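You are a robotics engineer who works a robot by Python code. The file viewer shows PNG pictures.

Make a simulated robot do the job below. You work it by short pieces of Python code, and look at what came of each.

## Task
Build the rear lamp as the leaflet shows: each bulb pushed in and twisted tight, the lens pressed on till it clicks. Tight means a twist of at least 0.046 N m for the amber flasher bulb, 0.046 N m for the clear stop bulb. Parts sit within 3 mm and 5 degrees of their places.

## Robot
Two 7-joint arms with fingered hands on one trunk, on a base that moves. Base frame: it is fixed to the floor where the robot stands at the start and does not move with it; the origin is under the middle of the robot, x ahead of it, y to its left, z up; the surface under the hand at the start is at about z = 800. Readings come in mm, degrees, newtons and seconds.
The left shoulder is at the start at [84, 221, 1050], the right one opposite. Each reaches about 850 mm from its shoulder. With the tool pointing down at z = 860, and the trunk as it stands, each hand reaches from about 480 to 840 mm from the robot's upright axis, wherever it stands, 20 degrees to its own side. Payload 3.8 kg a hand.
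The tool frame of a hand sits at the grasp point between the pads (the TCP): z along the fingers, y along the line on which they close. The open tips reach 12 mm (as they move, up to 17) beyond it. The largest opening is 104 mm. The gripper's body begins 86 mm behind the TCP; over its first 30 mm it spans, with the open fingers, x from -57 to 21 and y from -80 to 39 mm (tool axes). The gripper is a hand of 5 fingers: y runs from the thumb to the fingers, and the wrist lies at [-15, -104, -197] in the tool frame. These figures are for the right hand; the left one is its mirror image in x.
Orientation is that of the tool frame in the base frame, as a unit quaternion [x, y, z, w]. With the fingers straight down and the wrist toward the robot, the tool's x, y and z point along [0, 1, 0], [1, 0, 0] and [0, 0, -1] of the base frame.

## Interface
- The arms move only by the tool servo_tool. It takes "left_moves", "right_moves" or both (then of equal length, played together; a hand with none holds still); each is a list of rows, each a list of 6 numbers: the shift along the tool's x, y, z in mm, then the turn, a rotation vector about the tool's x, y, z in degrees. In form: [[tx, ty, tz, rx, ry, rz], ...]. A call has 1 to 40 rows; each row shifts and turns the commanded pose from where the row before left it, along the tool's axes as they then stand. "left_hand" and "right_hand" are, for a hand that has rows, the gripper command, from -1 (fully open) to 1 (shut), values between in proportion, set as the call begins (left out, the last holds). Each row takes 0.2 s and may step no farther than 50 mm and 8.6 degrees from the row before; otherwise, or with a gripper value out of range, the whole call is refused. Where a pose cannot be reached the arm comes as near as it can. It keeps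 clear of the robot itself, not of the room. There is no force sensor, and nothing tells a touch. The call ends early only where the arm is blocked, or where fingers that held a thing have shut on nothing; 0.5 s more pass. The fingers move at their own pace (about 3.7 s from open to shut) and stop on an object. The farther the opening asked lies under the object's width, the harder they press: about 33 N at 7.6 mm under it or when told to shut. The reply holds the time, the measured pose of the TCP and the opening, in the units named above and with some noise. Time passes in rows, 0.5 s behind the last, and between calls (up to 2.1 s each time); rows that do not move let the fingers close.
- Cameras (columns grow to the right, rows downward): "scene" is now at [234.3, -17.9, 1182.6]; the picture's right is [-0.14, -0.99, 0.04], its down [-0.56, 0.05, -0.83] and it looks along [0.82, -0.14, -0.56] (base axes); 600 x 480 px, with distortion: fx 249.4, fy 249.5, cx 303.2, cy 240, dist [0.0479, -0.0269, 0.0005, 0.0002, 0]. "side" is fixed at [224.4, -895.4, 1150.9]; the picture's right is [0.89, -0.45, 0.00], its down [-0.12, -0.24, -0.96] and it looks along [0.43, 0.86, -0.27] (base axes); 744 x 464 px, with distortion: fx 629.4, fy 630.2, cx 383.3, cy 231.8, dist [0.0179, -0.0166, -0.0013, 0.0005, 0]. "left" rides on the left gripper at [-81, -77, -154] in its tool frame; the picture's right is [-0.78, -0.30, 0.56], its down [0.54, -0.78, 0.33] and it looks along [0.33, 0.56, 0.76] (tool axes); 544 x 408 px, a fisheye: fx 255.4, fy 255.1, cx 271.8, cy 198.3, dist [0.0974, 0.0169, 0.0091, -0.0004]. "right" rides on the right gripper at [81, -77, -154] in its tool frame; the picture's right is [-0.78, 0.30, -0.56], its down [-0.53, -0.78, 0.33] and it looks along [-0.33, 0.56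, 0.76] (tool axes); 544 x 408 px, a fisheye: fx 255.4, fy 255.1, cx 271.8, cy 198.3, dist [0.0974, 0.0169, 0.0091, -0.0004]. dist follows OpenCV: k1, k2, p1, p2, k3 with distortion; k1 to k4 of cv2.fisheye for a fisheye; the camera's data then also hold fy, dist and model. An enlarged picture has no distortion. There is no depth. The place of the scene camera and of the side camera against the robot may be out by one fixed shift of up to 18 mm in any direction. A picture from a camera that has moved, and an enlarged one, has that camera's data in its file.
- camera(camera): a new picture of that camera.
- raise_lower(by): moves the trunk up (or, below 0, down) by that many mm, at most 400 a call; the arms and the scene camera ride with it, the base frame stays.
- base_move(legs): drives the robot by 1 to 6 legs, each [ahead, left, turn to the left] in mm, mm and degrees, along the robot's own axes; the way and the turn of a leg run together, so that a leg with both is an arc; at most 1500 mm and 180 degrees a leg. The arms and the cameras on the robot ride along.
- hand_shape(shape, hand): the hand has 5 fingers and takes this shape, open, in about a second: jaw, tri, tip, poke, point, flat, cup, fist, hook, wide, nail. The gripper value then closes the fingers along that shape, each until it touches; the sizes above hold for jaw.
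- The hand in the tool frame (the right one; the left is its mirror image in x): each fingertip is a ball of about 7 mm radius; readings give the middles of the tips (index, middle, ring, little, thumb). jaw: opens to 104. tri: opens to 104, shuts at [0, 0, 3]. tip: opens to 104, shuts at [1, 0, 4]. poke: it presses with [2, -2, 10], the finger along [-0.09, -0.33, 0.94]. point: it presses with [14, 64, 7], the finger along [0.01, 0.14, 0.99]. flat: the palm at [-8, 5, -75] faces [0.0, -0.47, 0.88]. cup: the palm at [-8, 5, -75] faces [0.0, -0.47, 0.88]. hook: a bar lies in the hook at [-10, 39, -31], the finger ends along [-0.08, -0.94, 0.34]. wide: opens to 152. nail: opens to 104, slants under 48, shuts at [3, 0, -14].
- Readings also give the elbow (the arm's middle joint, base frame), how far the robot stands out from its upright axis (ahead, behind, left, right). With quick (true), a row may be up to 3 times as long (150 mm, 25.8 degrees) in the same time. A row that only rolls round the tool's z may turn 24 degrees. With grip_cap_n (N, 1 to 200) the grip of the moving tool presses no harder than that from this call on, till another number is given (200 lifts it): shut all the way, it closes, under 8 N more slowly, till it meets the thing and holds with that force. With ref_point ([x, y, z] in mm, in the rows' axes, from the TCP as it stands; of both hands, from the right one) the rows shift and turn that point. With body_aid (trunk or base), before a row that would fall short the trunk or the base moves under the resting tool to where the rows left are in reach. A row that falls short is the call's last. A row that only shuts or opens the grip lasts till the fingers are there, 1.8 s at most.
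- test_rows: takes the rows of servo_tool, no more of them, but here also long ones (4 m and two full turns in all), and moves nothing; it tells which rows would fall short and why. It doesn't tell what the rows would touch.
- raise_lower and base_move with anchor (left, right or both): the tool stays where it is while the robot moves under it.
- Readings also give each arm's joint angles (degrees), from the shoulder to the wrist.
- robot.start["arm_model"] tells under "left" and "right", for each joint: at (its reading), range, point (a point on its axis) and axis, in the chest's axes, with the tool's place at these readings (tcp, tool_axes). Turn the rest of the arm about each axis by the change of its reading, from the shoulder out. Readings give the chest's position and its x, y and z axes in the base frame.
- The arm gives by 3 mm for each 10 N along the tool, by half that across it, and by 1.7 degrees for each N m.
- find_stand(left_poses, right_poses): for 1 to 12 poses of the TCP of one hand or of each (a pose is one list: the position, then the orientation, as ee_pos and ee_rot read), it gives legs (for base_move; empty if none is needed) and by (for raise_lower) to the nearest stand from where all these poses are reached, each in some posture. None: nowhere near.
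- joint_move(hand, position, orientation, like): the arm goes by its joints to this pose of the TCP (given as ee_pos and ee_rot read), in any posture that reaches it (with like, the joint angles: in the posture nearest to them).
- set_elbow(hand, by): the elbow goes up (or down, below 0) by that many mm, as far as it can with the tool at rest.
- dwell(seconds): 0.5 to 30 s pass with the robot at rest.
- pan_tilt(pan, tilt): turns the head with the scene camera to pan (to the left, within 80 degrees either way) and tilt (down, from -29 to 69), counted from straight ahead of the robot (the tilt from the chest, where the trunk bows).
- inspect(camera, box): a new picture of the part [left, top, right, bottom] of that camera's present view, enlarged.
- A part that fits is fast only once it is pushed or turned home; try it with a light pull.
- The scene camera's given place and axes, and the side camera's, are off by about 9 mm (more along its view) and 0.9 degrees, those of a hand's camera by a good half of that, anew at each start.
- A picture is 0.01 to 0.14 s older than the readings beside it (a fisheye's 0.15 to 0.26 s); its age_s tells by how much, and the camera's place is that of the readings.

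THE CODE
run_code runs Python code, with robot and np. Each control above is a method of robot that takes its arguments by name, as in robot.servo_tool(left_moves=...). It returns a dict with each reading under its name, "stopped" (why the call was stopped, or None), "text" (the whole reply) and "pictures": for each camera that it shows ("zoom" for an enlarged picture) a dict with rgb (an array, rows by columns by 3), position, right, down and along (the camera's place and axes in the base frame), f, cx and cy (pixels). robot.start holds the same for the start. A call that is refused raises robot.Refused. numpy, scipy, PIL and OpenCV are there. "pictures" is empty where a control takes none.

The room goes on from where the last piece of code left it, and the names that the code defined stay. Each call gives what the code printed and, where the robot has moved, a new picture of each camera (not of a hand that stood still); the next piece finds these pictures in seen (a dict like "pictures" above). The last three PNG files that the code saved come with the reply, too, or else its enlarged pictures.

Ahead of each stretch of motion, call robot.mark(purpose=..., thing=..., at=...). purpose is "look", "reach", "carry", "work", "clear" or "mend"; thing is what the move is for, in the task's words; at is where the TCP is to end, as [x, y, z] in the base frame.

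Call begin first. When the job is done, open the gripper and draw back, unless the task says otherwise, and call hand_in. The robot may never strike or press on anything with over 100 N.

Request:
begin()

```text
The code runs in /workdir/runs/start0.
time_s: 0.0
left_ee_pos: [566.6, 50.3, 1110.2]
left_ee_rot: [0.706, 0.708, 0.0, 0.0]
left_finger_gap: 103.9
left_shape: jaw
left_fingertips: [[-5.3, 57.7, 3.0], [11.3, 58.5, 4.2], [28.0, 60.0, -0.8], [43.8, 57.0, -19.1], [0.4, -59.4, 2.5]]
left_joint angles: [107.5, 16.9, -47.6, 89.0, 52.7, -115.2, 50.9]
left_elbow: [367.8, 285.3, 1082.9]
right_ee_pos: [452.7, -389.2, 1076.6]
right_ee_rot: [0.707, 0.707, 0.0, 0.0]
right_finger_gap: 103.3
right_shape: jaw
right_fingertips: [[6.5, 57.9, 3.4], [-11.2, 58.7, 4.5], [-27.8, 59.0, 0.3], [-43.0, 56.2, -18.5], [0.1, -58.6, 1.8]]
right_joint angles: [26.5, 92.0, 27.8, 113.4, 92.6, -91.4, 24.3]
right_elbow: [106.3, -514.5, 1080.2]
trunk travel left (down, up): [-140.0, 316.0]
robot x, y, heading: [-0.7, 1.3, 0.3]
stands out: [643.0, 316.0, 361.0, 577.0]
chest position: [44.4, -0.2, 1060.4]
chest axes: [[0.966, 0.0, -0.2586], [0.0, 1.0, 0.0001], [0.2586, -0.0001, 0.966]]
head pan, tilt: [-8.3, 19.1]
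at 0 s; pictures: scene, right, left, side
```

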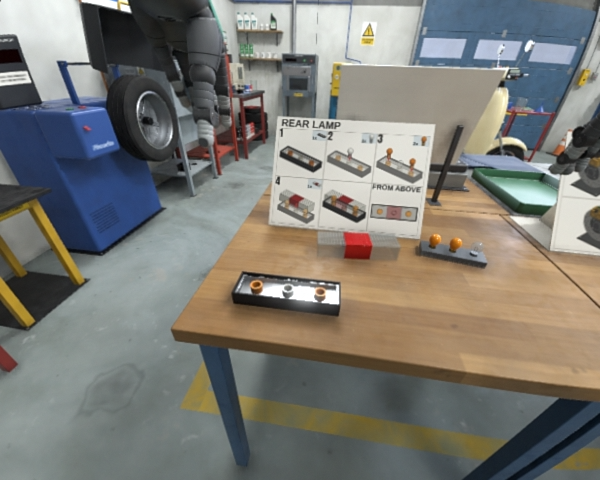

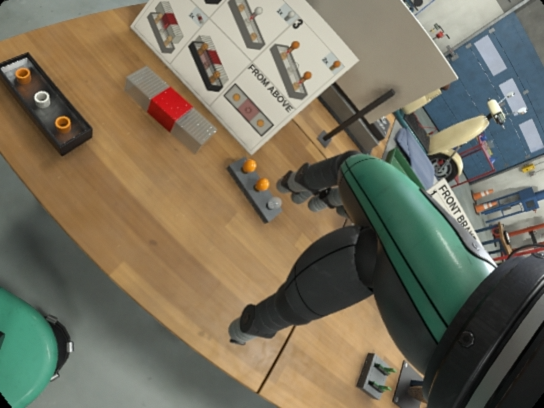

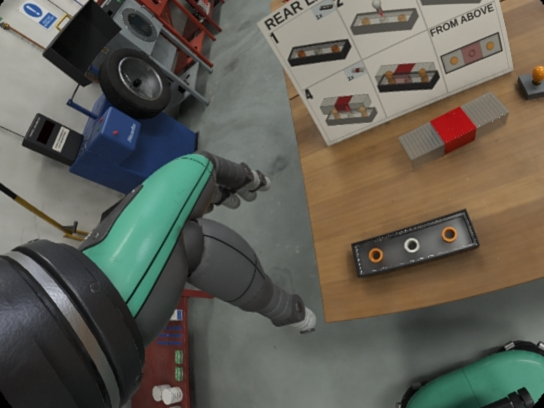

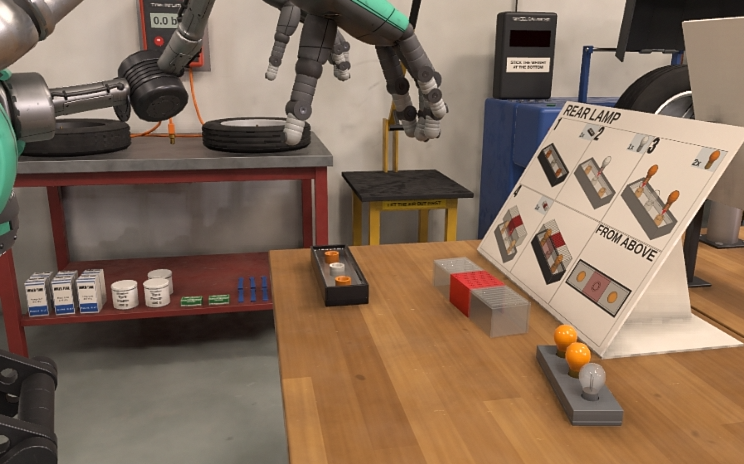

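```python
from PIL import Image
print(robot.start.keys())
r=robot.inspect(camera="scene", box=[260,110,440,245])
print(r['text'])
Image.fromarray(r['pictures']['zoom']['rgb']).save('z1.png')
r=robot.inspect(camera="scene", box=[220,260,350,325])
Image.fromarray(r['pictures']['zoom']['rgb']).save('z2.png')
r=robot.inspect(camera="scene", box=[410,220,500,280])
Image.fromarray(r['pictures']['zoom']['rgb']).save('z3.png')
print({k:v for k,v in r['pictures']['zoom'].items() if k!='rgb'})
print(robot.start['arm_model'])
```

```text
dict_keys(['stopped', 'text', 'time_s', 'left_ee_pos', 'left_ee_rot', 'left_finger_gap', 'left_shape', 'left_fingertips', 'left_joint angles', 'left_elbow', 'right_ee_pos', 'right_ee_rot', 'right_finger_gap', 'right_shape', 'right_fingertips', 'right_joint angles', 'right_elbow', 'trunk travel left (down, up)', 'robot x, y, heading', 'stands out', 'chest position', 'chest axes', 'head pan, tilt', 'pictures', 'arm_model'])
3.36 times; it has an f, cx and cy of its own
{'position': array([ 234.3,  -17.9, 1182.6]), 'right': array([-0.14  , -0.9894,  0.0374]), 'down': array([-0.5575,  0.0476, -0.8288]), 'along': array([ 0.8183, -0.1369, -0.5582]), 'f': 1716.2, 'cx': -728.3, 'cy': 171.5, 'age_s': 0.108}
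{'left': {'at': [107.48, 16.94, -47.64, 89.04, 52.71, -115.17, 50.86], 'range': [[-66.0, 170.0], [-23.0, 147.0], [-147.0, 147.0], [2.0, 144.0], [-164.0, 164.0], [-115.0, 115.0], [-172.0, 172.0]], 'point': [[39.6, 152.2, 0.2], [39.6, 221.2, 0.2], [119.6, 246.7, 25.4], [306.1, 285.4, 105.1], [335.0, 220.7, 188.0], [339.0, 64.2, 346.8], [382.3, 64.2, 312.9]], 'axis': [[0.0, -1.0, 0.0001], [-0.3007, 0.0001, 0.9537], [-0.9123, -0.2914, -0.2876], [0.4094, -0.6447, -0.6456], [-0.018, 0.7018, -0.7122], [-0.4777, -0.6318, -0.6105], [-0.7873, -0.0005, 0.6166]], 'slides': [False, False, False, False, False, False, False], 'tcp': [490.8, 49.3, 183.2], 'tool_axes': [[-0.0009, 1.0, -0.0003], [0.9662, 0.0009, 0.2577], [0.2577, -0.0001, -0.9662]]}, 'right': {'at': [26.48, 92.02, 27.85, 113.37, 92.6, -91.43, 24.31], 'range': [[-66.0, 170.0], [-23.0, 147.0], [-147.0, 147.0], [2.0, 144.0], [-164.0, 164.0], [-115.0, 115.0], [-172.0, 172.0]], 'point': [[39.6, -152.0, 0.2], [39.6, -221.0, 0.2], [38.2, -308.6, 3.0], [52.3, -512.3, 33.5], [115.5, -496.1, 120.8], [236.2, -404.3, 284.3], [279.6, -404.3, 250.5]], 'axis': [[0.0, -1.0, 0.0001], [-0.8949, 0.0, -0.4462], [-0.0158, -0.9994, 0.0317], [-0.8124, 0.0313, 0.5823], [0.5414, 0.4116, 0.7331], [0.2534, -0.9113, 0.3245], [0.7879, -0.0002, -0.6158]], 'slides': [False, False, False, False, False, False, False], 'tcp': [388.1, -389.3, 120.8], 'tool_axes': [[0.0002, 1.0, -0.0001], [0.966, -0.0001, 0.2586], [0.2586, -0.0001, -0.966]]}}
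at 0 s; pictures: z1.png, z2.png, z3.png
```

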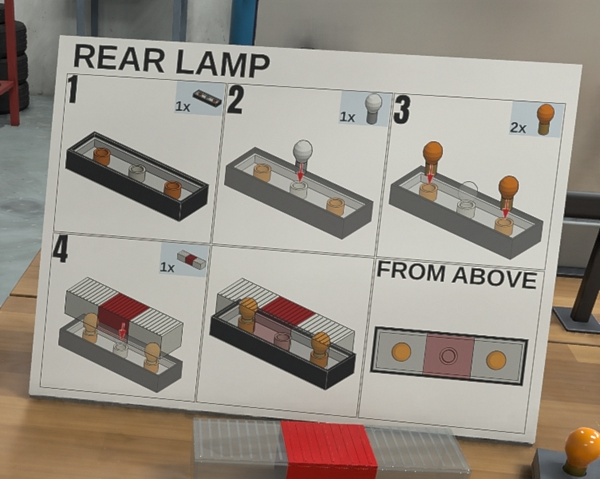

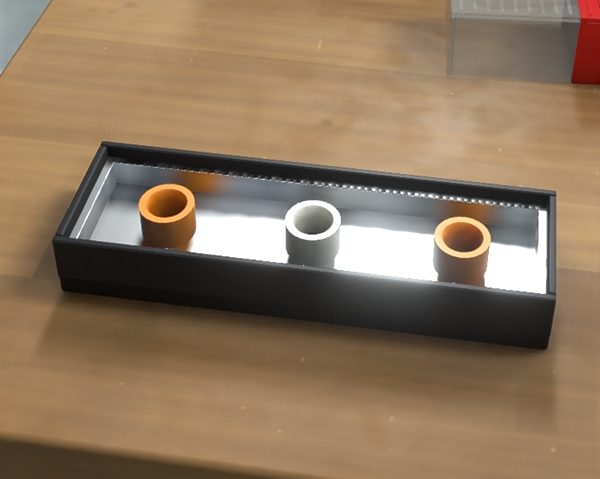

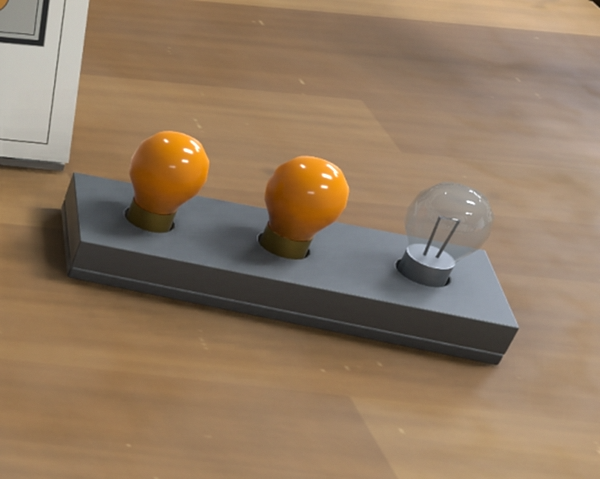

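```python
def zoom(cam,box,name=None):
    r=robot.inspect(camera=cam, box=box)
    p=r['pictures']['zoom']
    if name: Image.fromarray(p['rgb']).save(name)
    return p
zoom('scene',[320,130,432,190],'z1.png')
zoom('scene',[268,175,372,232],'z2.png')
zoom('left',[300,0,510,140],'z3.png')
```

```text
at 0 s; pictures: z1.png, z2.png, z3.png
```

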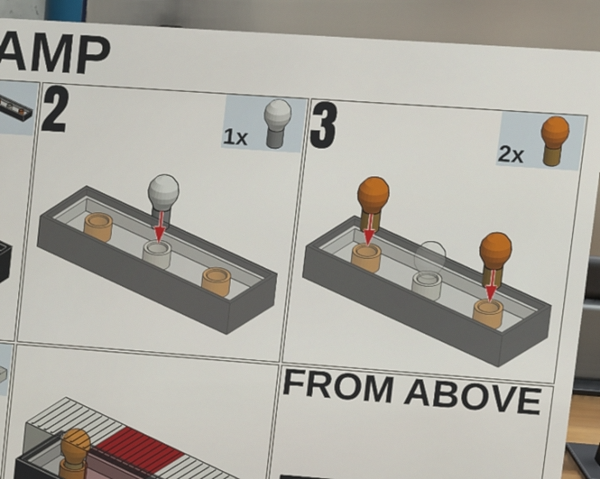

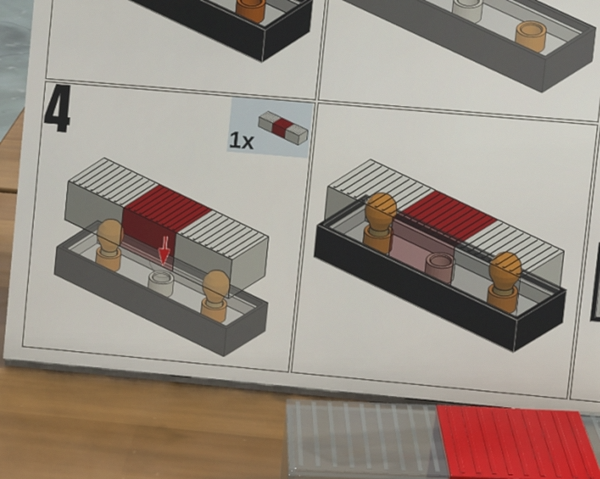

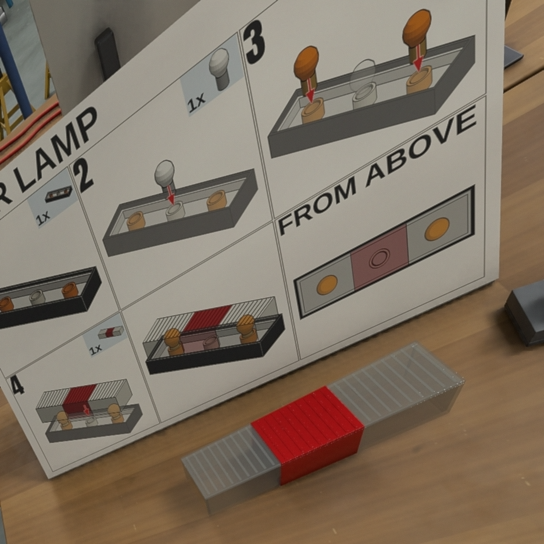

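```python
ZL=zoom('left',[340,190,490,295],'z1.png')
ZS=zoom('side',[285,232,400,312],'z2.png')
ZS2=zoom('side',[500,310,660,435],'z3.png')
```

```text
at 0 s; pictures: z1.png, z2.png, z3.png
```

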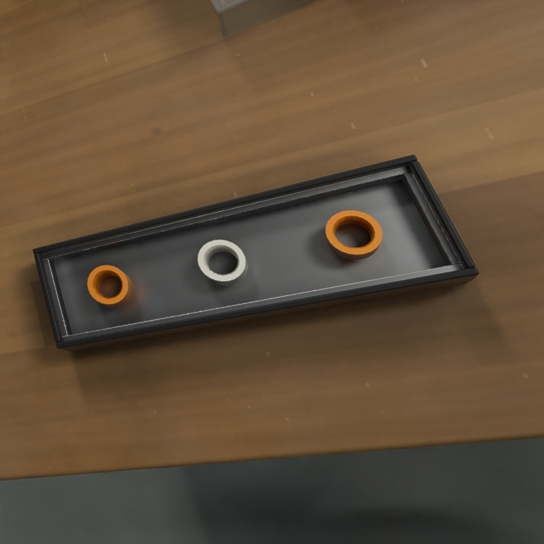

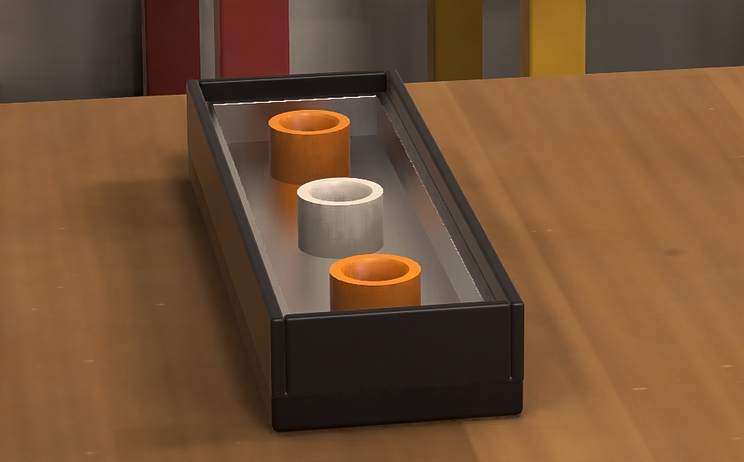

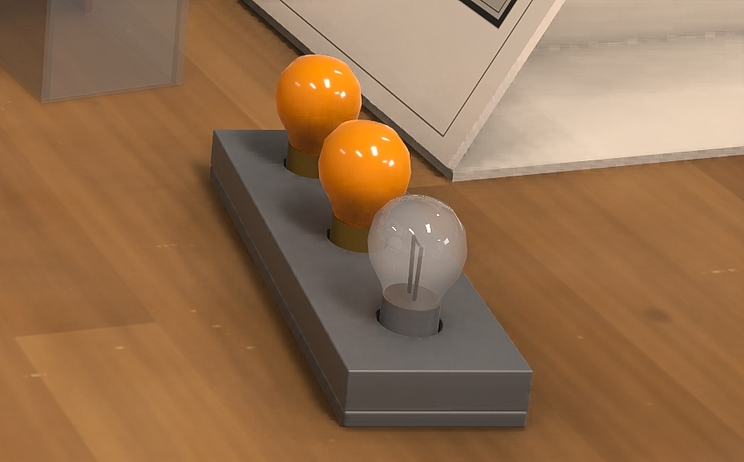

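```python
ZR=zoom('right',[0,45,105,165],'z1.png')
ZR2=zoom('right',[215,145,300,230],'z2.png')
ZR3=zoom('right',[115,55,225,160],'z3.png')
ZC=zoom('scene',[220,260,350,325])
ZC2=zoom('scene',[410,220,500,280])
for k,p in robot.start['pictures'].items(): print(k,{a:b for a,b in p.items() if a!='rgb'})
```

```text
scene {'position': array([ 234.3,  -17.9, 1182.6]), 'right': array([-0.14  , -0.9894,  0.0374]), 'down': array([-0.5575,  0.0476, -0.8288]), 'along': array([ 0.8183, -0.1369, -0.5582]), 'f': 249.4, 'cx': 303.2, 'cy': 240.0, 'fy': 249.5, 'dist': array([ 0.0479, -0.0269,  0.0005,  0.0002,  0.    ]), 'model': 'radial', 'age_s': 0.108}
right {'position': array([ 376.3, -307.4, 1230.5]), 'right': array([ 0.2963, -0.7765,  0.5562]), 'down': array([-0.7765, -0.5349, -0.3331]), 'along': array([ 0.556 , -0.3331, -0.7614]), 'f': 255.4, 'cx': 271.8, 'cy': 198.3, 'fy': 255.1, 'dist': array([ 0.0974,  0.0169,  0.0091, -0.0004]), 'model': 'fisheye', 'age_s': 0.187}
left {'position': array([ 488.7,  -32.8, 1263.1]), 'right': array([-0.2973, -0.7753, -0.5572]), 'down': array([-0.7779,  0.535 , -0.3295]), 'along': array([ 0.5536,  0.3355, -0.7622]), 'f': 255.4, 'cx': 271.8, 'cy': 198.3, 'fy': 255.1, 'dist': array([ 0.0974,  0.0169,  0.0091, -0.0004]), 'model': 'fisheye', 'age_s': 0.243}
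side {'position': array([ 224.4, -895.4, 1150.9]), 'right': array([ 0.8942, -0.4478,  0.    ]), 'down': array([-0.1222, -0.244 , -0.9621]), 'along': array([ 0.4308,  0.8602, -0.2729]), 'f': 629.4, 'cx': 383.3, 'cy': 231.8, 'fy': 630.2, 'dist': array([ 0.0179, -0.0166, -0.0013,  0.0005,  0.    ]), 'model': 'radial', 'age_s': 0.13}
at 0 s; pictures: z1.png, z2.png, z3.png
```

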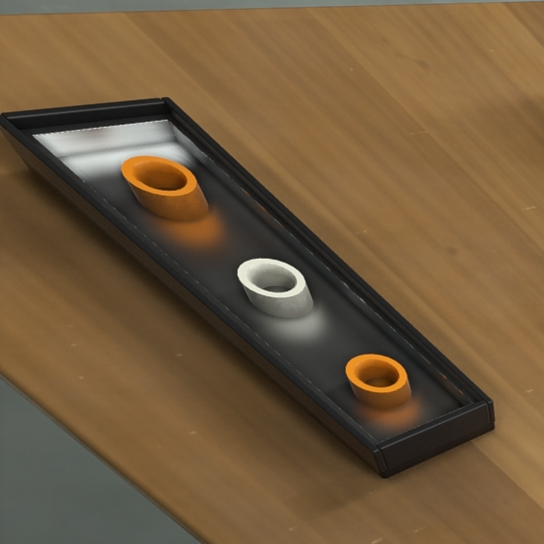

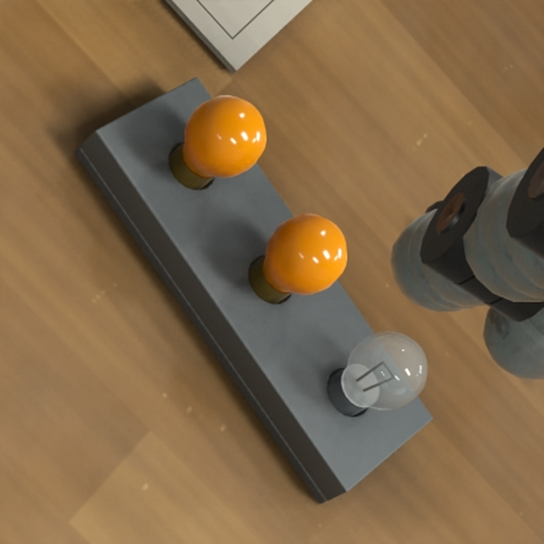

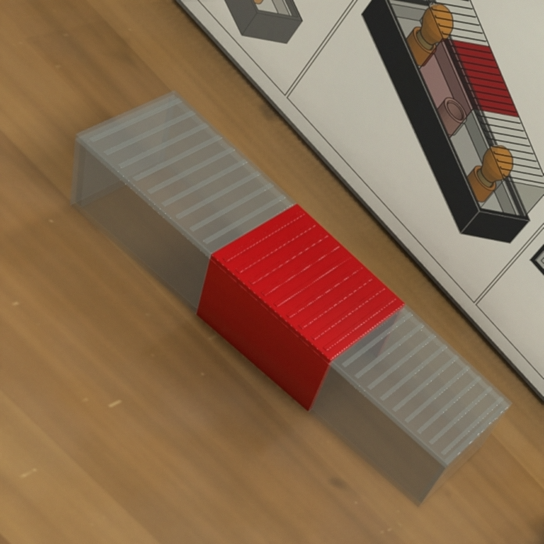

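```python
ZL3=zoom('left',[390,80,520,180],'z1.png')
ZS3=zoom('side',[420,245,545,345],'z2.png')
ZC3=zoom('scene',[308,215,408,275],'z3.png')
```

```text
at 0 s; pictures: z1.png, z2.png, z3.png
```

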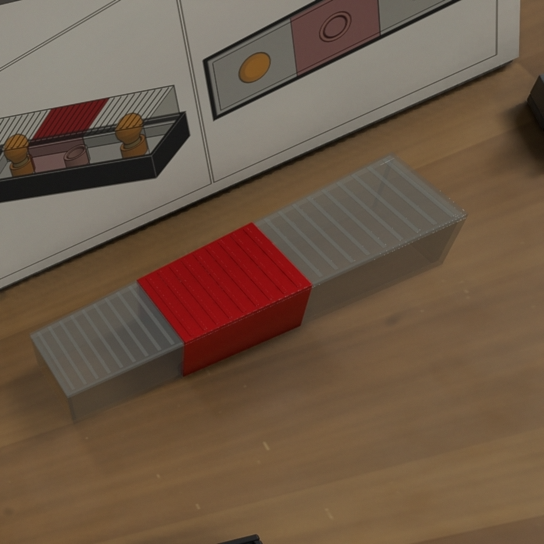

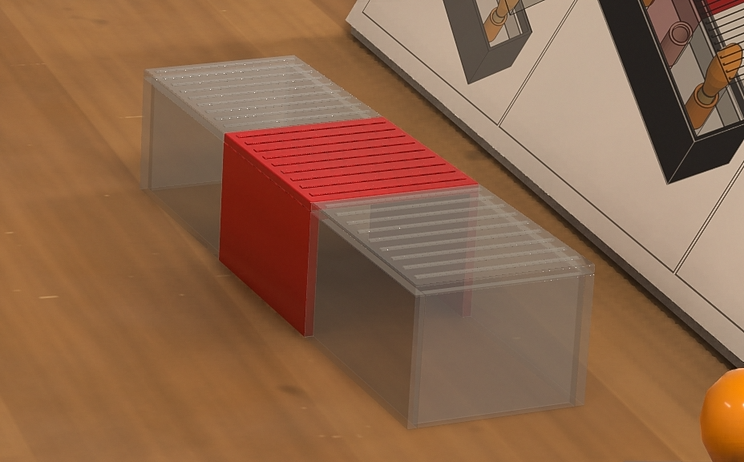

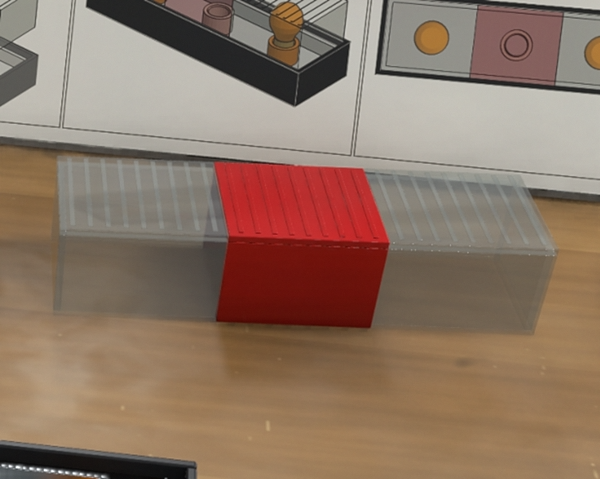

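```python
from scipy.spatial.transform import Rotation as Rot
from scipy.optimize import least_squares
import cv2
np.set_printoptions(precision=2,suppress=True,linewidth=150)
def camR(p): 
    M=np.array([p['right'],p['down'],p['along']]).T
    u,s,vt=np.linalg.svd(M); return u@vt
Z={'ZC':(ZC,'scene'),'ZC2':(ZC2,'scene'),'ZC3':(ZC3,'scene'),'ZL':(ZL,'left'),'ZL3':(ZL3,'left'),'ZS':(ZS,'side'),'ZS2':(ZS2,'side'),'ZS3':(ZS3,'side'),'ZR':(ZR,'right'),'ZR2':(ZR2,'right'),'ZR3':(ZR3,'right')}
obs={
'S1':dict(ZC=(167,203),ZL=(108,285),ZS=(309,122),ZR=(159,175.5)),
'S2':dict(ZC=(313,219),ZL=(221.5,260.5),ZS=(340,191),ZR=(271.5,277.5)),
'S3':dict(ZC=(462,237),ZL=(354,232),ZS=(375,269),ZR=(376.5,373.5)),
'HNL':dict(ZC=(53,238),ZL=(57,347),ZS=(187,81)),
'HFL':dict(ZC=(103,142),ZL=(33,250),ZS=(397,70),ZR=(169,97)),
'HFR':dict(ZC=(557,191),ZL=(415,155),ZS=(524,303),ZR=(493,401)),
'HNR':dict(ZC=(556,295),ZL=(479,272),ZS=(272,319),ZR=(376,451)),
'A1':dict(ZC2=(169.5,170),ZS2=(319,96),ZR2=(225.5,136)),
'A2':dict(ZC2=(307,196),ZS2=(365,165),ZR2=(306,254)),
'C':dict(ZC2=(449.5,222),ZS2=(417.5,243),ZR2=(388,370.5)),
'rNL':dict(ZC3=(229,236),ZL3=(185,345),ZS3=(224,134),ZR3=(211,257)),
'rFL':dict(ZC3=(215,162),ZL3=(137,281),ZS3=(383,117),ZR3=(297,204)),
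'rFR':dict(ZC3=(363,169),ZL3=(252,222),ZS3=(478,184),ZR3=(405,304)),
'rNR':dict(ZC3=(389,243),ZL3=(312,287),ZS3=(311,203),ZR3=(331,362)),
'rNLb':dict(ZC3=(216,321),ZL3=(184,376),ZS3=(220,259),ZR3=(198,314)),
'rNRb':dict(ZC3=(370,327),ZL3=(301,324),ZS3=(305,336),ZR3=(309,410)),
'LNL':dict(ZC3=(59,232),ZL3=(69,396),ZS3=(145,70),ZR3=(78,136)),
'LFL':dict(ZC3=(56,156),ZL3=(30,334),ZS3=(295,56),ZR3=(175,91)),
'LFR':dict(ZC3=(520,174),ZL3=(391,154),ZS3=(595,266),ZR3=(511,405)),
'LNR':dict(ZC3=(558,252),ZL3=(467,214),ZS3=(415,291),ZR3=(446,466)),
'KNL':dict(ZC2=(80,241),ZS2=(213,130),ZR2=(97,131)),
'KFL':dict(ZC2=(75,173),ZR2=(197,77)),
'KFR':dict(ZC2=(487,252),ZS2=(532,371),ZR2=(432,419)),
'KNR':dict(ZC2=(518,326),ZS2=(348,372),ZR2=(346,490)),
}
cams=['scene','side','left','right']
def projz(p,X,d=np.zeros(6)):
    R=camR(p); c=np.array(p['position'])+R@d[:3]; R=R@Rot.from_rotvec(np.radians(d[3:])).as_matrix()
    q=(np.asarray(X)-c)@R
    return np.stack([p['f']*q[...,0]/q[...,2]+p['cx'],p['f']*q[...,1]/q[...,2]+p['cy']],-1)
def rayz(p,uv,d=np.zeros(6)):
    R=camR(p); c=np.array(p['position'])+R@d[:3]; R=R@Rot.from_rotvec(np.radians(d[3:])).as_matrix()
    v=R@np.array([(uv[0]-p['cx'])/p['f'],(uv[1]-p['cy'])/p['f'],1]); return c,v/np.linalg.norm(v)
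def tri(rays):
    A=np.zeros((3,3));b=np.zeros(3)
    for c,v in rays:
        M=np.eye(3)-np.outer(v,v);A+=M;b+=M@c
    return np.linalg.solve(A,b)
names=list(obs)
X0=np.array([tri([rayz(Z[k][0],uv) for k,uv in obs[n].items()]) for n in names])
sig={'scene':[10,10,12,.6,.6,.6],'side':[10,10,12,.6,.6,.6],'left':[3,3,4,.35,.35,.35],'right':[3,3,4,.35,.35,.35]}
def res(x):
    D={c:x[6*i:6*i+6] for i,c in enumerate(cams)}; X=x[24:].reshape(-1,3); r=[]
    for n,P in zip(names,X):
        for k,uv in obs[n].items():
            r+=list((projz(Z[k][0],P,D[Z[k][1]])-uv)/1.5)
    for c in cams: r+=list(D[c]/sig[c])
    Pn=dict(zip(names,X))
    for grp in (['S1','S2','S3'],['HNL','HFL','HFR','HNR'],['A1','A2','C'],['rNL','rFL','rFR','rNR','LNL','LFL','LFR','LNR'],['KNL','KFL','KFR','KNR']):
        z=np.array([Pn[g][2] for g in grp]); r+=list((z-z.mean())/0.3)
    return np.array(r)
s=least_squares(res,np.r_[np.zeros(24),X0.ravel()],loss='soft_l1')
D={c:s.x[6*i:6*i+6] for i,c in enumerate(cams)};P=dict(zip(names,s.x[24:].reshape(-1,3)))
print(D, np.sqrt(np.mean(s.fun**2)))
for n,x in zip(names,X0): print(n,P[n],x)
for a,b in [('S1','S2'),('S2','S3'),('HNL','HNR'),('HFL','HFR'),('HNL','HFL'),('HNR','HFR'),('LNL','LNR'),('LFL','LFR'),('rNL','rFL'),('rNR','rFR'),('A1','A2'),('A2','C')]:
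    d=P[a]-P[b];print(a,b,np.linalg.norm(d),np.degrees(np.arctan2(d[1],d[0])))
```

```text
{'scene': array([-1.63, 12.11,  3.56,  0.19, -0.65, -0.28]), 'side': array([-1.7 ,  5.99, 11.74,  0.08,  0.  , -0.2 ]), 'left': array([-1.38, -0.82, -7.06,  0.35,  0.08,  0.02]), 'right': array([-0.23,  0.44,  2.45, -0.24,  0.02, -0.15])} 0.532939064695999
S1 [585.82  15.88 833.1 ] [584.97  13.19 841.83]
S2 [570.76 -43.07 833.11] [570.39 -44.63 841.1 ]
S3 [ 555.49 -102.22  833.07] [ 555.53 -102.85  840.07]
HNL [566.35  59.22 835.82] [566.35  55.55 845.05]
HFL [624.53  43.86 835.61] [622.94  40.7  844.31]
HFR [ 575.47 -146.04  835.68] [ 575.39 -146.16  842.15]
HNR [ 517.6  -130.77  835.93] [ 518.25 -131.06  843.18]
A1 [ 690.31 -408.05  844.66] [ 689.15 -411.88  851.75]
A2 [ 670.78 -447.99  844.64] [ 669.8  -451.83  851.39]
C [ 651.46 -488.09  844.73] [ 650.54 -492.04  851.36]
rNL [ 683.22 -185.19  846.44] [ 682.44 -185.5   852.37]
rFL [ 735.87 -193.48  846.52] [ 734.95 -194.1   852.35]
rFR [ 726.58 -253.53  846.47] [ 726.52 -253.88  851.39]
rNR [ 674.16 -245.38  846.43] [ 673.95 -245.39  851.49]
rNLb [ 683.35 -185.5   806.21] [ 683.03 -185.97  811.95]
rNRb [ 674.15 -245.57  806.19] [ 674.39 -245.77  811.18]
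LNL [ 693.3  -122.06  846.37] [ 692.11 -123.01  852.95]
LFL [ 745.98 -129.87  846.36] [ 744.5  -131.09  852.79]
LFR [ 716.83 -317.17  846.28] [ 717.19 -317.43  850.21]
LNR [ 664.1  -308.86  846.15] [ 664.83 -308.91  849.96]
KNL [ 679.78 -375.81  822.26] [ 678.68 -379.58  829.58]
KFL [ 721.69 -396.4   822.33] [ 702.5  -389.92  847.04]
KFR [ 661.27 -520.37  822.41] [ 660.39 -524.61  828.81]
KNR [ 619.94 -499.56  822.31] [ 619.13 -503.42  828.95]
S1 S2 60.842320079821626 75.66402287225985
S2 S3 61.094434659239965 75.5291147548082
HNL HNR 196.14933663493701 75.60892471150646
HFL HFR 196.1378612567532 75.51485452343753
HNL HFL 60.17519091822766 165.21527728060425
HNR HFR 59.85325632179326 165.2243789794053
LNL LNR 189.06883376911225 81.11497257100307
LFL LFR 189.55384317522436 81.15599676660338
rNL rFL 53.29269853538073 171.05565040370405
rNR rFR 53.05324020775297 171.16065020345982
A1 A2 44.4547206105174 63.94805090706716
A2 C 44.51671622782153 64.2747985115862
at 0 s; pictures: none, as the robot has not moved
```

```python
from scipy.spatial.transform import Slerp
R0=np.array([[0,1,0],[1,0,0],[0,0,-1.]]).T
def Ryaw(psi): return Rot.from_euler('z',psi,degrees=True).as_matrix()@R0
def yaw_of(R): return np.degrees(np.arctan2(R[1,1],R[0,1]))
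def meas(r,h): return np.array(r[h+'_ee_pos'],float),Rot.from_quat(r[h+'_ee_rot']).as_matrix()
cmd={h:meas(robot.start,h) for h in('left','right')}
def to_rows(start,poses):
    p,R=start;rows=[]
    for q,S in poses:
        rows.append([float(v) for v in np.r_[R.T@(np.array(q)-p),np.degrees(Rot.from_matrix(R.T@S).as_rotvec())]]);p,R=np.array(q,float),S
    return rows
def test(h,poses):
    r=robot.test_rows(**{h+'_moves':to_rows(cmd[h],poses)});return r['text']
C=P['C']
base=[(C+[0,0,60],Ryaw(-26)),(C,Ryaw(-26)),(C+[0,0,70],Ryaw(-26))]
print(test('right',base))
for S in ['S2','S1','S3']:
    q=P[S]+[0,0,22]
    print(S,test('right',base+[(q+[0,0,50],Ryaw(60)),(q,Ryaw(60))]+[(q,Ryaw(a)) for a in range(45,-91,-15)]))
```

```text
every row is in reach
right fingertips at the last pose, as now bent (base frame): [[705.0, -508.0, 912.0], [698.0, -524.0, 911.0], [691.0, -539.0, 915.0], [683.0, -552.0, 934.0], [597.0, -463.0, 913.0]]
S2 right hand would fall short: row 10, 11, 12, 13, 14, 15 (row 10: joint 1, 2 at its end (1 is at the shoulder); short by 1.0 mm and 12.0 degrees; another posture of the arm reaches the last pose; with body_aid the robot looks for a place from which the rows are in reach)
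right fingertips at the last pose, as now bent (base frame): [[576.0, -101.0, 852.0], [559.0, -102.0, 851.0], [542.0, -102.0, 855.0], [527.0, -100.0, 874.0], [570.0, 16.0, 853.0]]
S1 right hand would fall short: row 4, 5, 6, 7, 8, 9, 10, 11, 12, 13, 14, 15 (row 4: joint 1, 2 at its end (1 is at the shoulder); short by 16.0 mm and 3.0 degrees; another posture of the arm reaches the last pose; with body_aid the robot looks for a place from which the rows are in reach)
right fingertips at the last pose, as now bent (base frame): [[591.0, -42.0, 852.0], [574.0, -43.0, 851.0], [557.0, -43.0, 855.0], [542.0, -41.0, 874.0], [585.0, 75.0, 853.0]]
S3 right hand would fall short: row 12, 13, 14, 15 (row 12: joint 1, 2 at its end (1 is at the shoulder); short by 1.0 mm and 7.0 degrees; another posture of the arm reaches the last pose; with body_aid the robot looks for a place from which the rows are in reach)
right fingertips at the last pose, as now bent (base frame): [[560.0, -161.0, 852.0], [543.0, -162.0, 851.0], [526.0, -162.0, 855.0], [511.0, -160.0, 874.0], [554.0, -44.0, 853.0]]
at 0 s; pictures: scene, side
```

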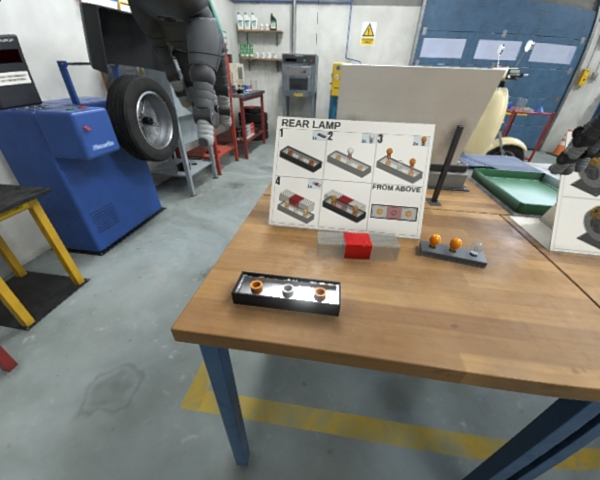

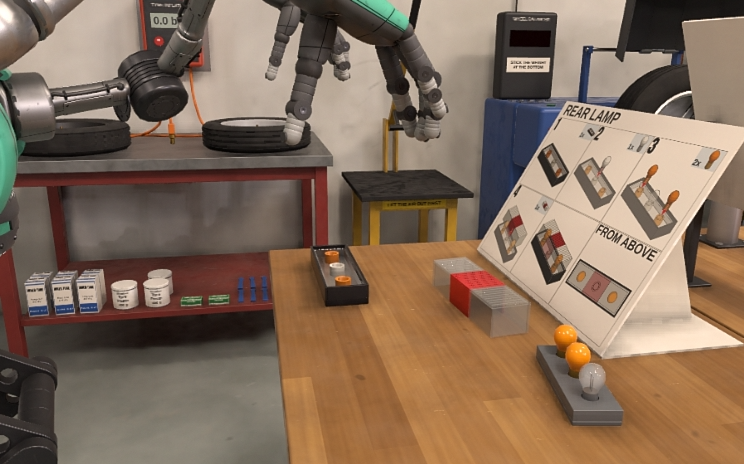

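```python
AM=robot.start['arm_model']
def fk(h,q,chest_p,chest_R,full=False):
    m=AM[h];R=np.eye(3);t=np.zeros(3);pts=[]
    for i in range(7):
        a=np.array(m['axis'][i]);a/=np.linalg.norm(a);pt=np.array(m['point'][i])
        pts.append(R@pt+t)
        Ri=Rot.from_rotvec(a*np.radians(q[i]-m['at'][i])).as_matrix()
        t=R@(pt-Ri@pt)+t;R=R@Ri
    p=R@np.array(m['tcp'])+t;Rt=R@np.array(m['tool_axes']).T
    if full: return [chest_p+chest_R@x for x in pts]
    return chest_p+chest_R@p,chest_R@Rt
cp=np.array(robot.start['chest position']);cR=np.array(robot.start['chest axes']).T
print(fk('right',AM['right']['at'],cp,cR))
def ik(h,p,R,q0,cp,cR):
    rg=np.array(AM[h]['range']);mid=rg.mean(1);half=(rg[:,1]-rg[:,0])/2
    def f(q):
        a,b=fk(h,q,cp,cR);return np.r_[a-p,3*np.degrees(Rot.from_matrix(R.T@b).as_rotvec()),0.5*((q-mid)/half)**4]
    s=least_squares(f,np.clip(q0,rg[:,0]+.01,rg[:,1]-.01),bounds=(rg[:,0],rg[:,1]),max_nfev=60);return s.x,np.linalg.norm(s.fun[:6])
for dz in (0,120):
  for S in ['S1','S2']:
    q=np.array(AM['right']['at'])
    for a in range(120,-61,-30):
        q,e=ik('right',P[S]+[0,0,22],Ryaw(a),q,cp+[0,0,dz],cR);print(dz,S,a,q.round(0),round(e,1),fk('right',q,cp+[0,0,dz],cR,True)[3].round(0))
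  q,e=ik('right',C,Ryaw(-26),np.array(AM['right']['at']),cp+[0,0,dz],cR);print('C',q,e)
```

```text
(array([ 450.54, -389.51, 1076.69]), array([[ 0.,  1.,  0.],
       [ 1., -0., -0.],
       [-0., -0., -1.]]))
0 S1 120 [100.  10. -78.  49. 115. -89. -81.] 0.0 [ 375. -244. 1029.]
0 S1 90 [ 93.  22. -71.  73. 100. -73. -44.] 0.0 [ 359. -306. 1002.]
0 S1 60 [ 92.  29. -73.  89.  81. -63.  -3.] 0.0 [ 347. -339. 1000.]
0 S1 30 [ 95.  29. -78.  98.  59. -69.  40.] 0.0 [ 349. -338. 1011.]
0 S1 0 [108.  23. -93.  97.  56. -79.  78.] 0.0 [ 363. -306. 1063.]
0 S1 -30 [ 119.   10. -106.   87.   69.  -88.  108.] 0.0 [ 368. -245. 1115.]
0 S1 -60 [ 122.   -3. -113.   70.   86.  -97.  128.] 0.0 [ 363. -181. 1126.]
0 S2 120 [ 96.  22. -74.  62. 114. -91. -79.] 0.0 [ 362. -305. 1017.]
0 S2 90 [ 91.  33. -70.  82. 103. -74. -46.] 0.0 [ 338. -357. 1000.]
0 S2 60 [ 91.  40. -72.  97.  84. -63.  -6.] 0.0 [ 319. -387.  999.]
0 S2 30 [ 95.  41. -78. 106.  62. -67.  38.] 0.0 [ 321. -389. 1015.]
0 S2 0 [108.  34. -93. 107.  56. -78.  77.] 0.0 [ 340. -362. 1062.]
0 S2 -30 [ 120.   22. -107.  100.   67.  -88.  109.] 0.0 [ 356. -305. 1117.]
0 S2 -60 [ 127.    9. -116.   85.   86.  -95.  131.] 0.0 [ 360. -240. 1146.]
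C [ 69.68  59.89 -39.47  76.53  48.79 -72.25  33.15] 0.0008725787013682718
120 S1 120 [ 88.   7. -76.  42. 107. -84. -90.] 0.0 [ 365. -226. 1090.]
120 S1 90 [ 80.  20. -70.  68.  93. -66. -52.] 0.0 [ 345. -295. 1061.]
120 S1 60 [ 75.  26. -69.  85.  69. -57.  -9.] 0.0 [ 326. -326. 1045.]
120 S1 30 [ 69.  24. -65.  93.  39. -66.  32.] 0.0 [ 315. -318. 1019.]
120 S1 0 [ 70.  18. -68.  93.  23. -83.  65.] 0.0 [ 323. -285. 1015.]
120 S1 -30 [ 84.  11. -85.  83.  34. -96. 100.] 0.0 [ 357. -247. 1070.]
120 S1 -60 [  99.   -2. -102.   65.   60.  -99.  129.] 0.0 [ 371. -184. 1131.]
120 S2 120 [ 86.  20. -77.  57. 109. -83. -88.] 0.0 [ 354. -293. 1085.]
120 S2 90 [ 77.  31. -68.  77.  95. -68. -54.] 0.0 [ 323. -346. 1057.]
120 S2 60 [ 72.  37. -66.  93.  72. -57. -12.] 0.0 [ 299. -374. 1044.]
120 S2 30 [ 69.  36. -66. 102.  44. -64.  31.] 0.0 [ 292. -372. 1031.]
120 S2 0 [ 70.  30. -69. 103.  27. -81.  66.] 0.0 [ 306. -344. 1025.]
120 S2 -30 [ 87.  23. -88.  95.  37. -95. 103.] 0.0 [ 349. -308. 1084.]
120 S2 -60 [ 104.   10. -108.   81.   64.  -97.  134.] 0.0 [ 375. -245. 1155.]
C [ 54.07  52.56 -31.18  71.06  39.72 -61.    32.75] 0.001517534443178449
at 0 s; pictures: none, as the robot has not moved
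```

```python
robot.mark(purpose='reach',thing='clear stop bulb',at=[651,-488,845])
r=robot.hand_shape(shape='tri',hand='right');print(r['text'])
print(test('left',[((600,290,990),Ryaw(-60))]))
```

```text
time_s: 0.9
left_ee_pos: [566.6, 50.3, 1110.2]
left_ee_rot: [0.706, 0.708, 0.0, 0.0]
left_finger_gap: 103.9
left_shape: jaw
left_fingertips: [[-5.3, 57.7, 3.0], [11.3, 58.5, 4.2], [28.0, 60.0, -0.8], [43.8, 57.0, -19.1], [0.4, -59.4, 2.5]]
left_joint angles: [107.5, 16.9, -47.6, 89.0, 52.7, -115.2, 50.9]
left_elbow: [367.8, 285.3, 1082.9]
right_ee_pos: [452.7, -389.2, 1076.7]
right_ee_rot: [0.707, 0.707, 0.0, 0.0]
right_finger_gap: 102.1
right_shape: tri
right_fingertips: [[8.1, 57.0, 3.3], [-9.0, 58.5, 3.3], [-25.3, -8.5, -49.9], [-35.8, -8.4, -54.3], [0.1, -58.6, 1.8]]
right_joint angles: [26.5, 92.0, 27.9, 113.4, 92.6, -91.4, 24.3]
right_elbow: [106.3, -514.5, 1080.2]
trunk travel left (down, up): [-140.0, 316.0]
robot x, y, heading: [-0.7, 1.3, 0.3]
stands out: [643.0, 316.0, 361.0, 577.0]
chest position: [44.4, -0.2, 1060.4]
chest axes: [[0.966, 0.0, -0.2585], [0.0, 1.0, 0.0001], [0.2585, -0.0001, 0.966]]
head pan, tilt: [-8.3, 19.1]
every row is in reach
left fingertips at the last pose, as now bent (base frame): [[624.0, 236.0, 987.0], [639.0, 243.0, 986.0], [655.0, 251.0, 990.0], [666.0, 261.0, 1009.0], [571.0, 340.0, 988.0]]
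at 1 s; pictures: scene, side
```

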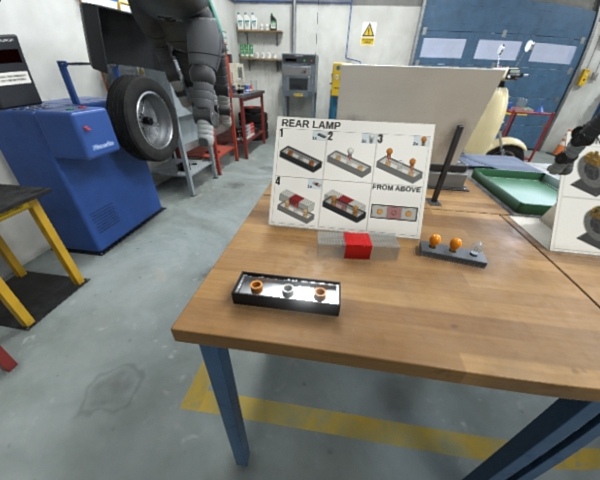

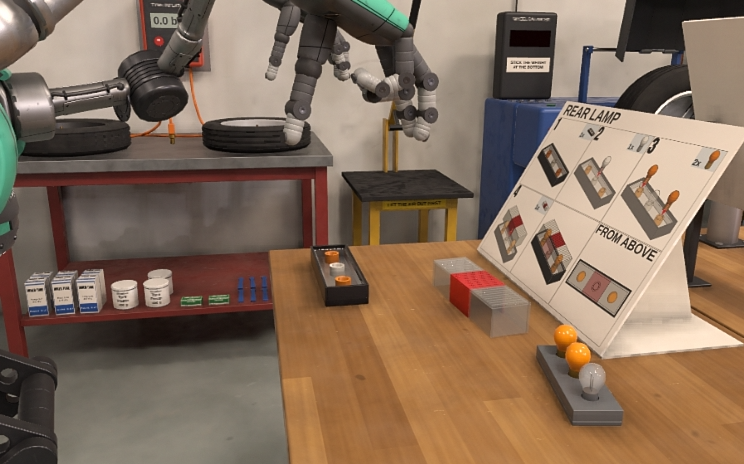

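```python
def bez(pts,t):
    pts=[np.array(p,float) for p in pts]
    while len(pts)>1: pts=[(1-t)*a+t*b for a,b in zip(pts,pts[1:])]
    return pts[0]
def path(start,p,R,via=(),n=None,vmax=42,wmax=7.5,rot_span=(0,1)):
    p0,Ra=start;ctrl=[p0,*via,p]
    ts=np.linspace(0,1,200);c=np.array([bez(ctrl,t) for t in ts]);L=np.r_[0,np.cumsum(np.linalg.norm(np.diff(c,axis=0),axis=1))]
    ang=np.degrees(Rot.from_matrix(Ra.T@R).magnitude())
    if n is None: n=int(max(2,np.ceil(1.5*L[-1]/vmax),np.ceil(1.5*ang/wmax/(rot_span[1]-rot_span[0]))))
    sl=Slerp([0,1],Rot.from_matrix([Ra,R]));out=[]
    for i in range(1,n+1):
        u=i/n;s_=3*u*u-2*u**3
        t=np.interp(s_*L[-1],L,ts) if L[-1]>1e-6 else s_
        out.append((bez(ctrl,t),sl(np.clip((s_-rot_span[0])/(rot_span[1]-rot_span[0]),0,1)).as_matrix()))
    return out
last=r;log=[]
def show(r,hs=('right',)):
    print('t',r['time_s'],'stopped',r['stopped'],'chest',r['chest position'])
    for h in hs:
        p,R=meas(r,h);print(h,'pos',p,'cmd',cmd[h][0],'yaw %.1f'%yaw_of(R),'rot err',np.degrees(Rot.from_matrix(cmd[h][1].T@R).as_rotvec()),'gap',r[h+'_finger_gap'],'\n tips',r[h+'_fingertips'],'\n q',r[h+'_joint angles'])
def go(right=None,left=None,rg=None,lg=None,**kw):
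    global last
    a={}
    if right is not None: a['right_moves']=to_rows(cmd['right'],right)
    if left is not None: a['left_moves']=to_rows(cmd['left'],left)
    if rg is not None: a['right_hand']=float(rg)
    if lg is not None: a['left_hand']=float(lg)
    r=robot.servo_tool(**a,**kw)
    hs=[]
    for h,pp in(('right',right),('left',left)):
        if pp is not None: cmd[h]=(np.array(pp[-1][0],float),pp[-1][1]);hs.append(h)
    last=r;log.append(r);show(r,hs)
    if r['stopped']: print(r['text'])
    return r
gv=lambda w:1-2*w/104
tgt=C+[0,0,62]
robot.mark(purpose='reach',thing='clear stop bulb',at=[float(v) for v in tgt])
pr=path(cmd['right'],tgt,Ryaw(-26),via=[tgt+[-20,10,110]],n=13)
pl=path(cmd['left'],(600,290,990),Ryaw(-60),n=13)
r=go(pr,pl,rg=gv(48))
```

```text
t 4.0 stopped None chest [44.5, -0.2, 1060.3]
right pos [ 650.6 -488.2  905.8] cmd [ 651.46 -488.09  906.73] yaw -26.1 rot err [ 0.16 -0.04  0.09] gap 46.9 
 tips [[9.9, 31.3, 3.6], [-9.0, 31.4, 3.9], [-25.1, -7.3, -55.0], [-36.1, -8.3, -62.4], [0.3, -32.0, 3.2]] 
 q [-27.8, 126.3, 25.9, 75.8, 97.5, -45.8, 41.3]
left pos [600.2 288.6 990.9] cmd [600. 290. 990.] yaw -60.0 rot err [-0.36  0.02 -0.02] gap 103.9 
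 tips [[-5.3, 57.7, 3.0], [11.3, 58.5, 4.2], [28.0, 60.0, -0.8], [43.8, 57.0, -19.1], [0.4, -59.4, 2.5]] 
 q [89.7, 50.7, -40.9, 76.4, 94.2, -94.0, -36.4]
at 4 s; pictures: scene, right, left, side
```

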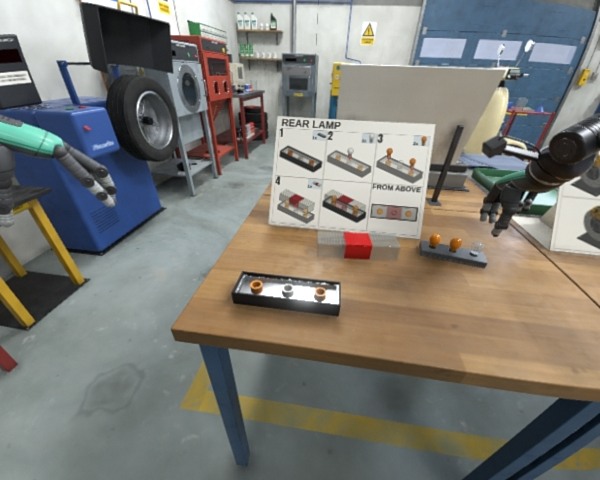

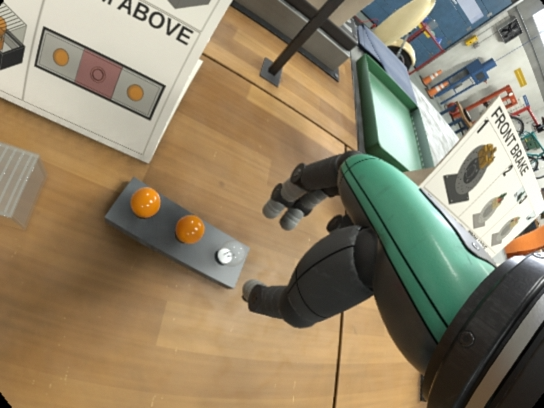

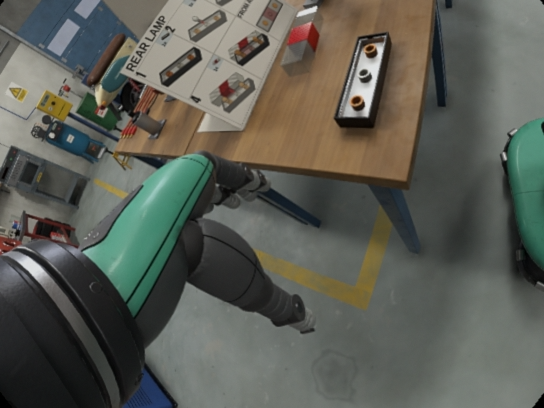

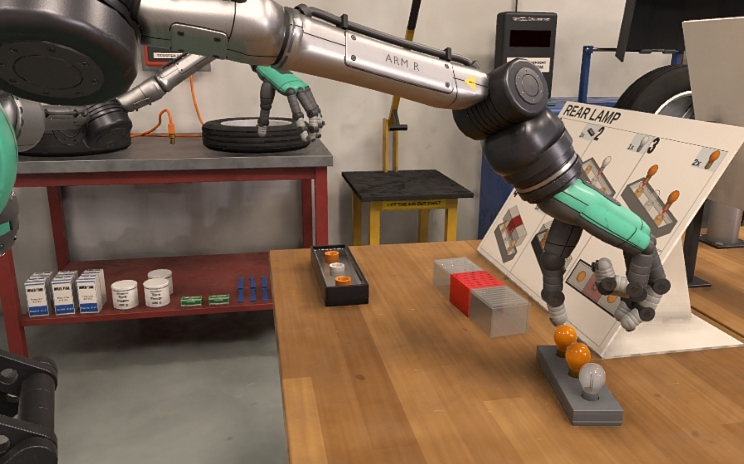

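```python
st1=last
ZR4=zoom('right',[95,150,265,310],'z1.png')
ZS4=zoom('side',[530,285,670,400],'z2.png')
ZL4=zoom('left',[305,25,415,135],'z3.png')
for n in ['A1','A2','C','KNL','KFL','KFR','KNR']: print(n,projz(ZR4,P[n],D['right']))
for n in ['S1','S2','S3','HNL','HFL','HFR','HNR']: print(n,projz(ZL4,P[n],D['left']))
def tips(r,h='right'):
    p,R=meas(r,h);return p+np.array(r[h+'_fingertips'])@R.T
print(projz(ZS4,tips(st1),D['side']))
```

```text
A1 [210.47 189.52]
A2 [344.  263.5]
C [460.85 327.25]
KNL [ 69.64 234.04]
KFL [169.59 114.39]
KFR [509.71 311.23]
KNR [463.87 427.08]
S1 [215.02 381.51]
S2 [253.72 259.17]
S3 [290.98 142.61]
HNL [262.16 450.64]
HFL [119.49 459.35]
HFR [242.97  89.48]
HNR [384.55  46.46]
[[479.46 127.62]
 [510.97 161.81]
 [393.32 -58.26]
 [410.14 -74.17]
 [224.41 141.86]]
at 4 s; pictures: z1.png, z2.png, z3.png
```

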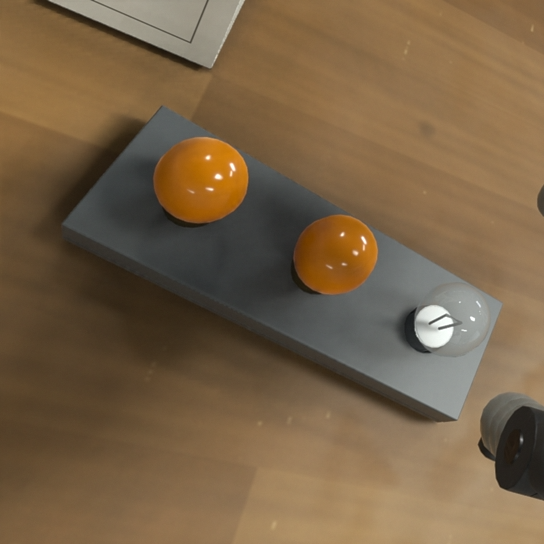

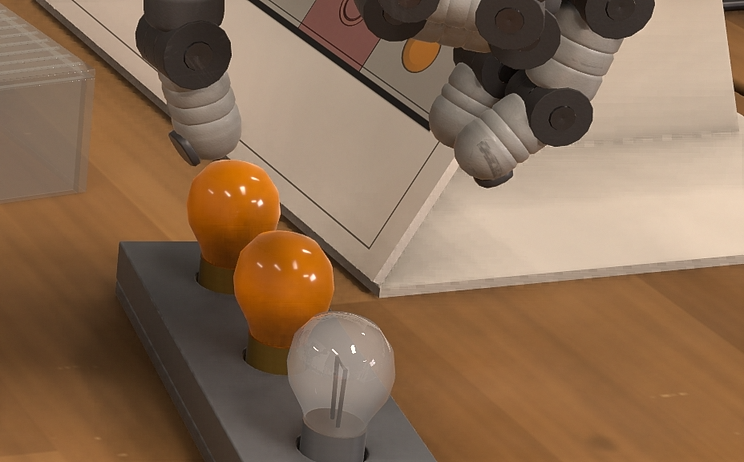

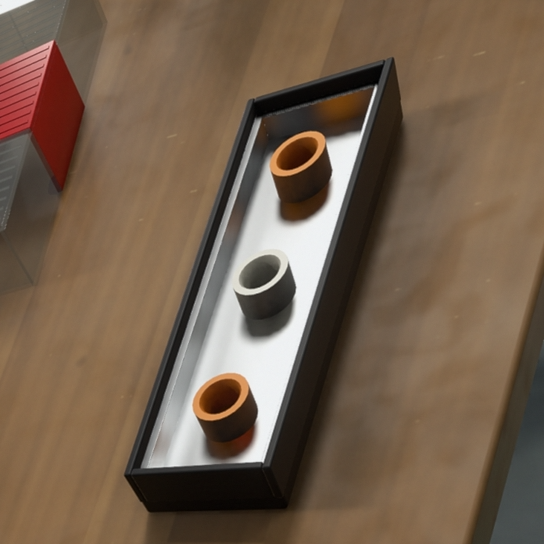

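```python
def overlay(p,d,pts=(),balls=(),name='o.png',scale=2,lines=()):
    im=cv2.resize(p['rgb'],None,fx=scale,fy=scale,interpolation=cv2.INTER_CUBIC)
    f=lambda X:tuple(int(round(v*16)) for v in (projz(p,X,d)+0.5)*scale-0.5)
    for X in pts: cv2.circle(im,f(X),3*16,(0,255,0),1,cv2.LINE_AA,4)
    for X,rad in balls:
        c=np.array(p['position']);v=X-c;v/=np.linalg.norm(v);a=np.cross(v,[0.1,0.2,1]);a/=np.linalg.norm(a);b=np.cross(v,a)
        cv2.polylines(im,[np.array([f(X+rad*(a*np.cos(t)+b*np.sin(t))) for t in np.linspace(0,2*np.pi,40)])],True,(0,255,255),1,cv2.LINE_AA,4)
    for L in lines: cv2.polylines(im,[np.array([f(X) for X in L])],False,(255,0,255),1,cv2.LINE_AA,4)
    Image.fromarray(im).save(name)
ZR5=zoom('right',[205,185,325,315])
ZC4=zoom('scene',[455,195,535,270])
T=tips(st1)
bl=[(T[i],7) for i in (0,1,4)]+[(P[n],12.5) for n in('A1','A2','C')]
overlay(ZR5,D['right'],balls=bl,name='z1.png')
overlay(ZS4,D['side'],balls=bl,name='z2.png')
overlay(ZC4,D['scene'],balls=bl,name='z3.png')
```

```text
at 4 s; pictures: z1.png, z2.png, z3.png
```

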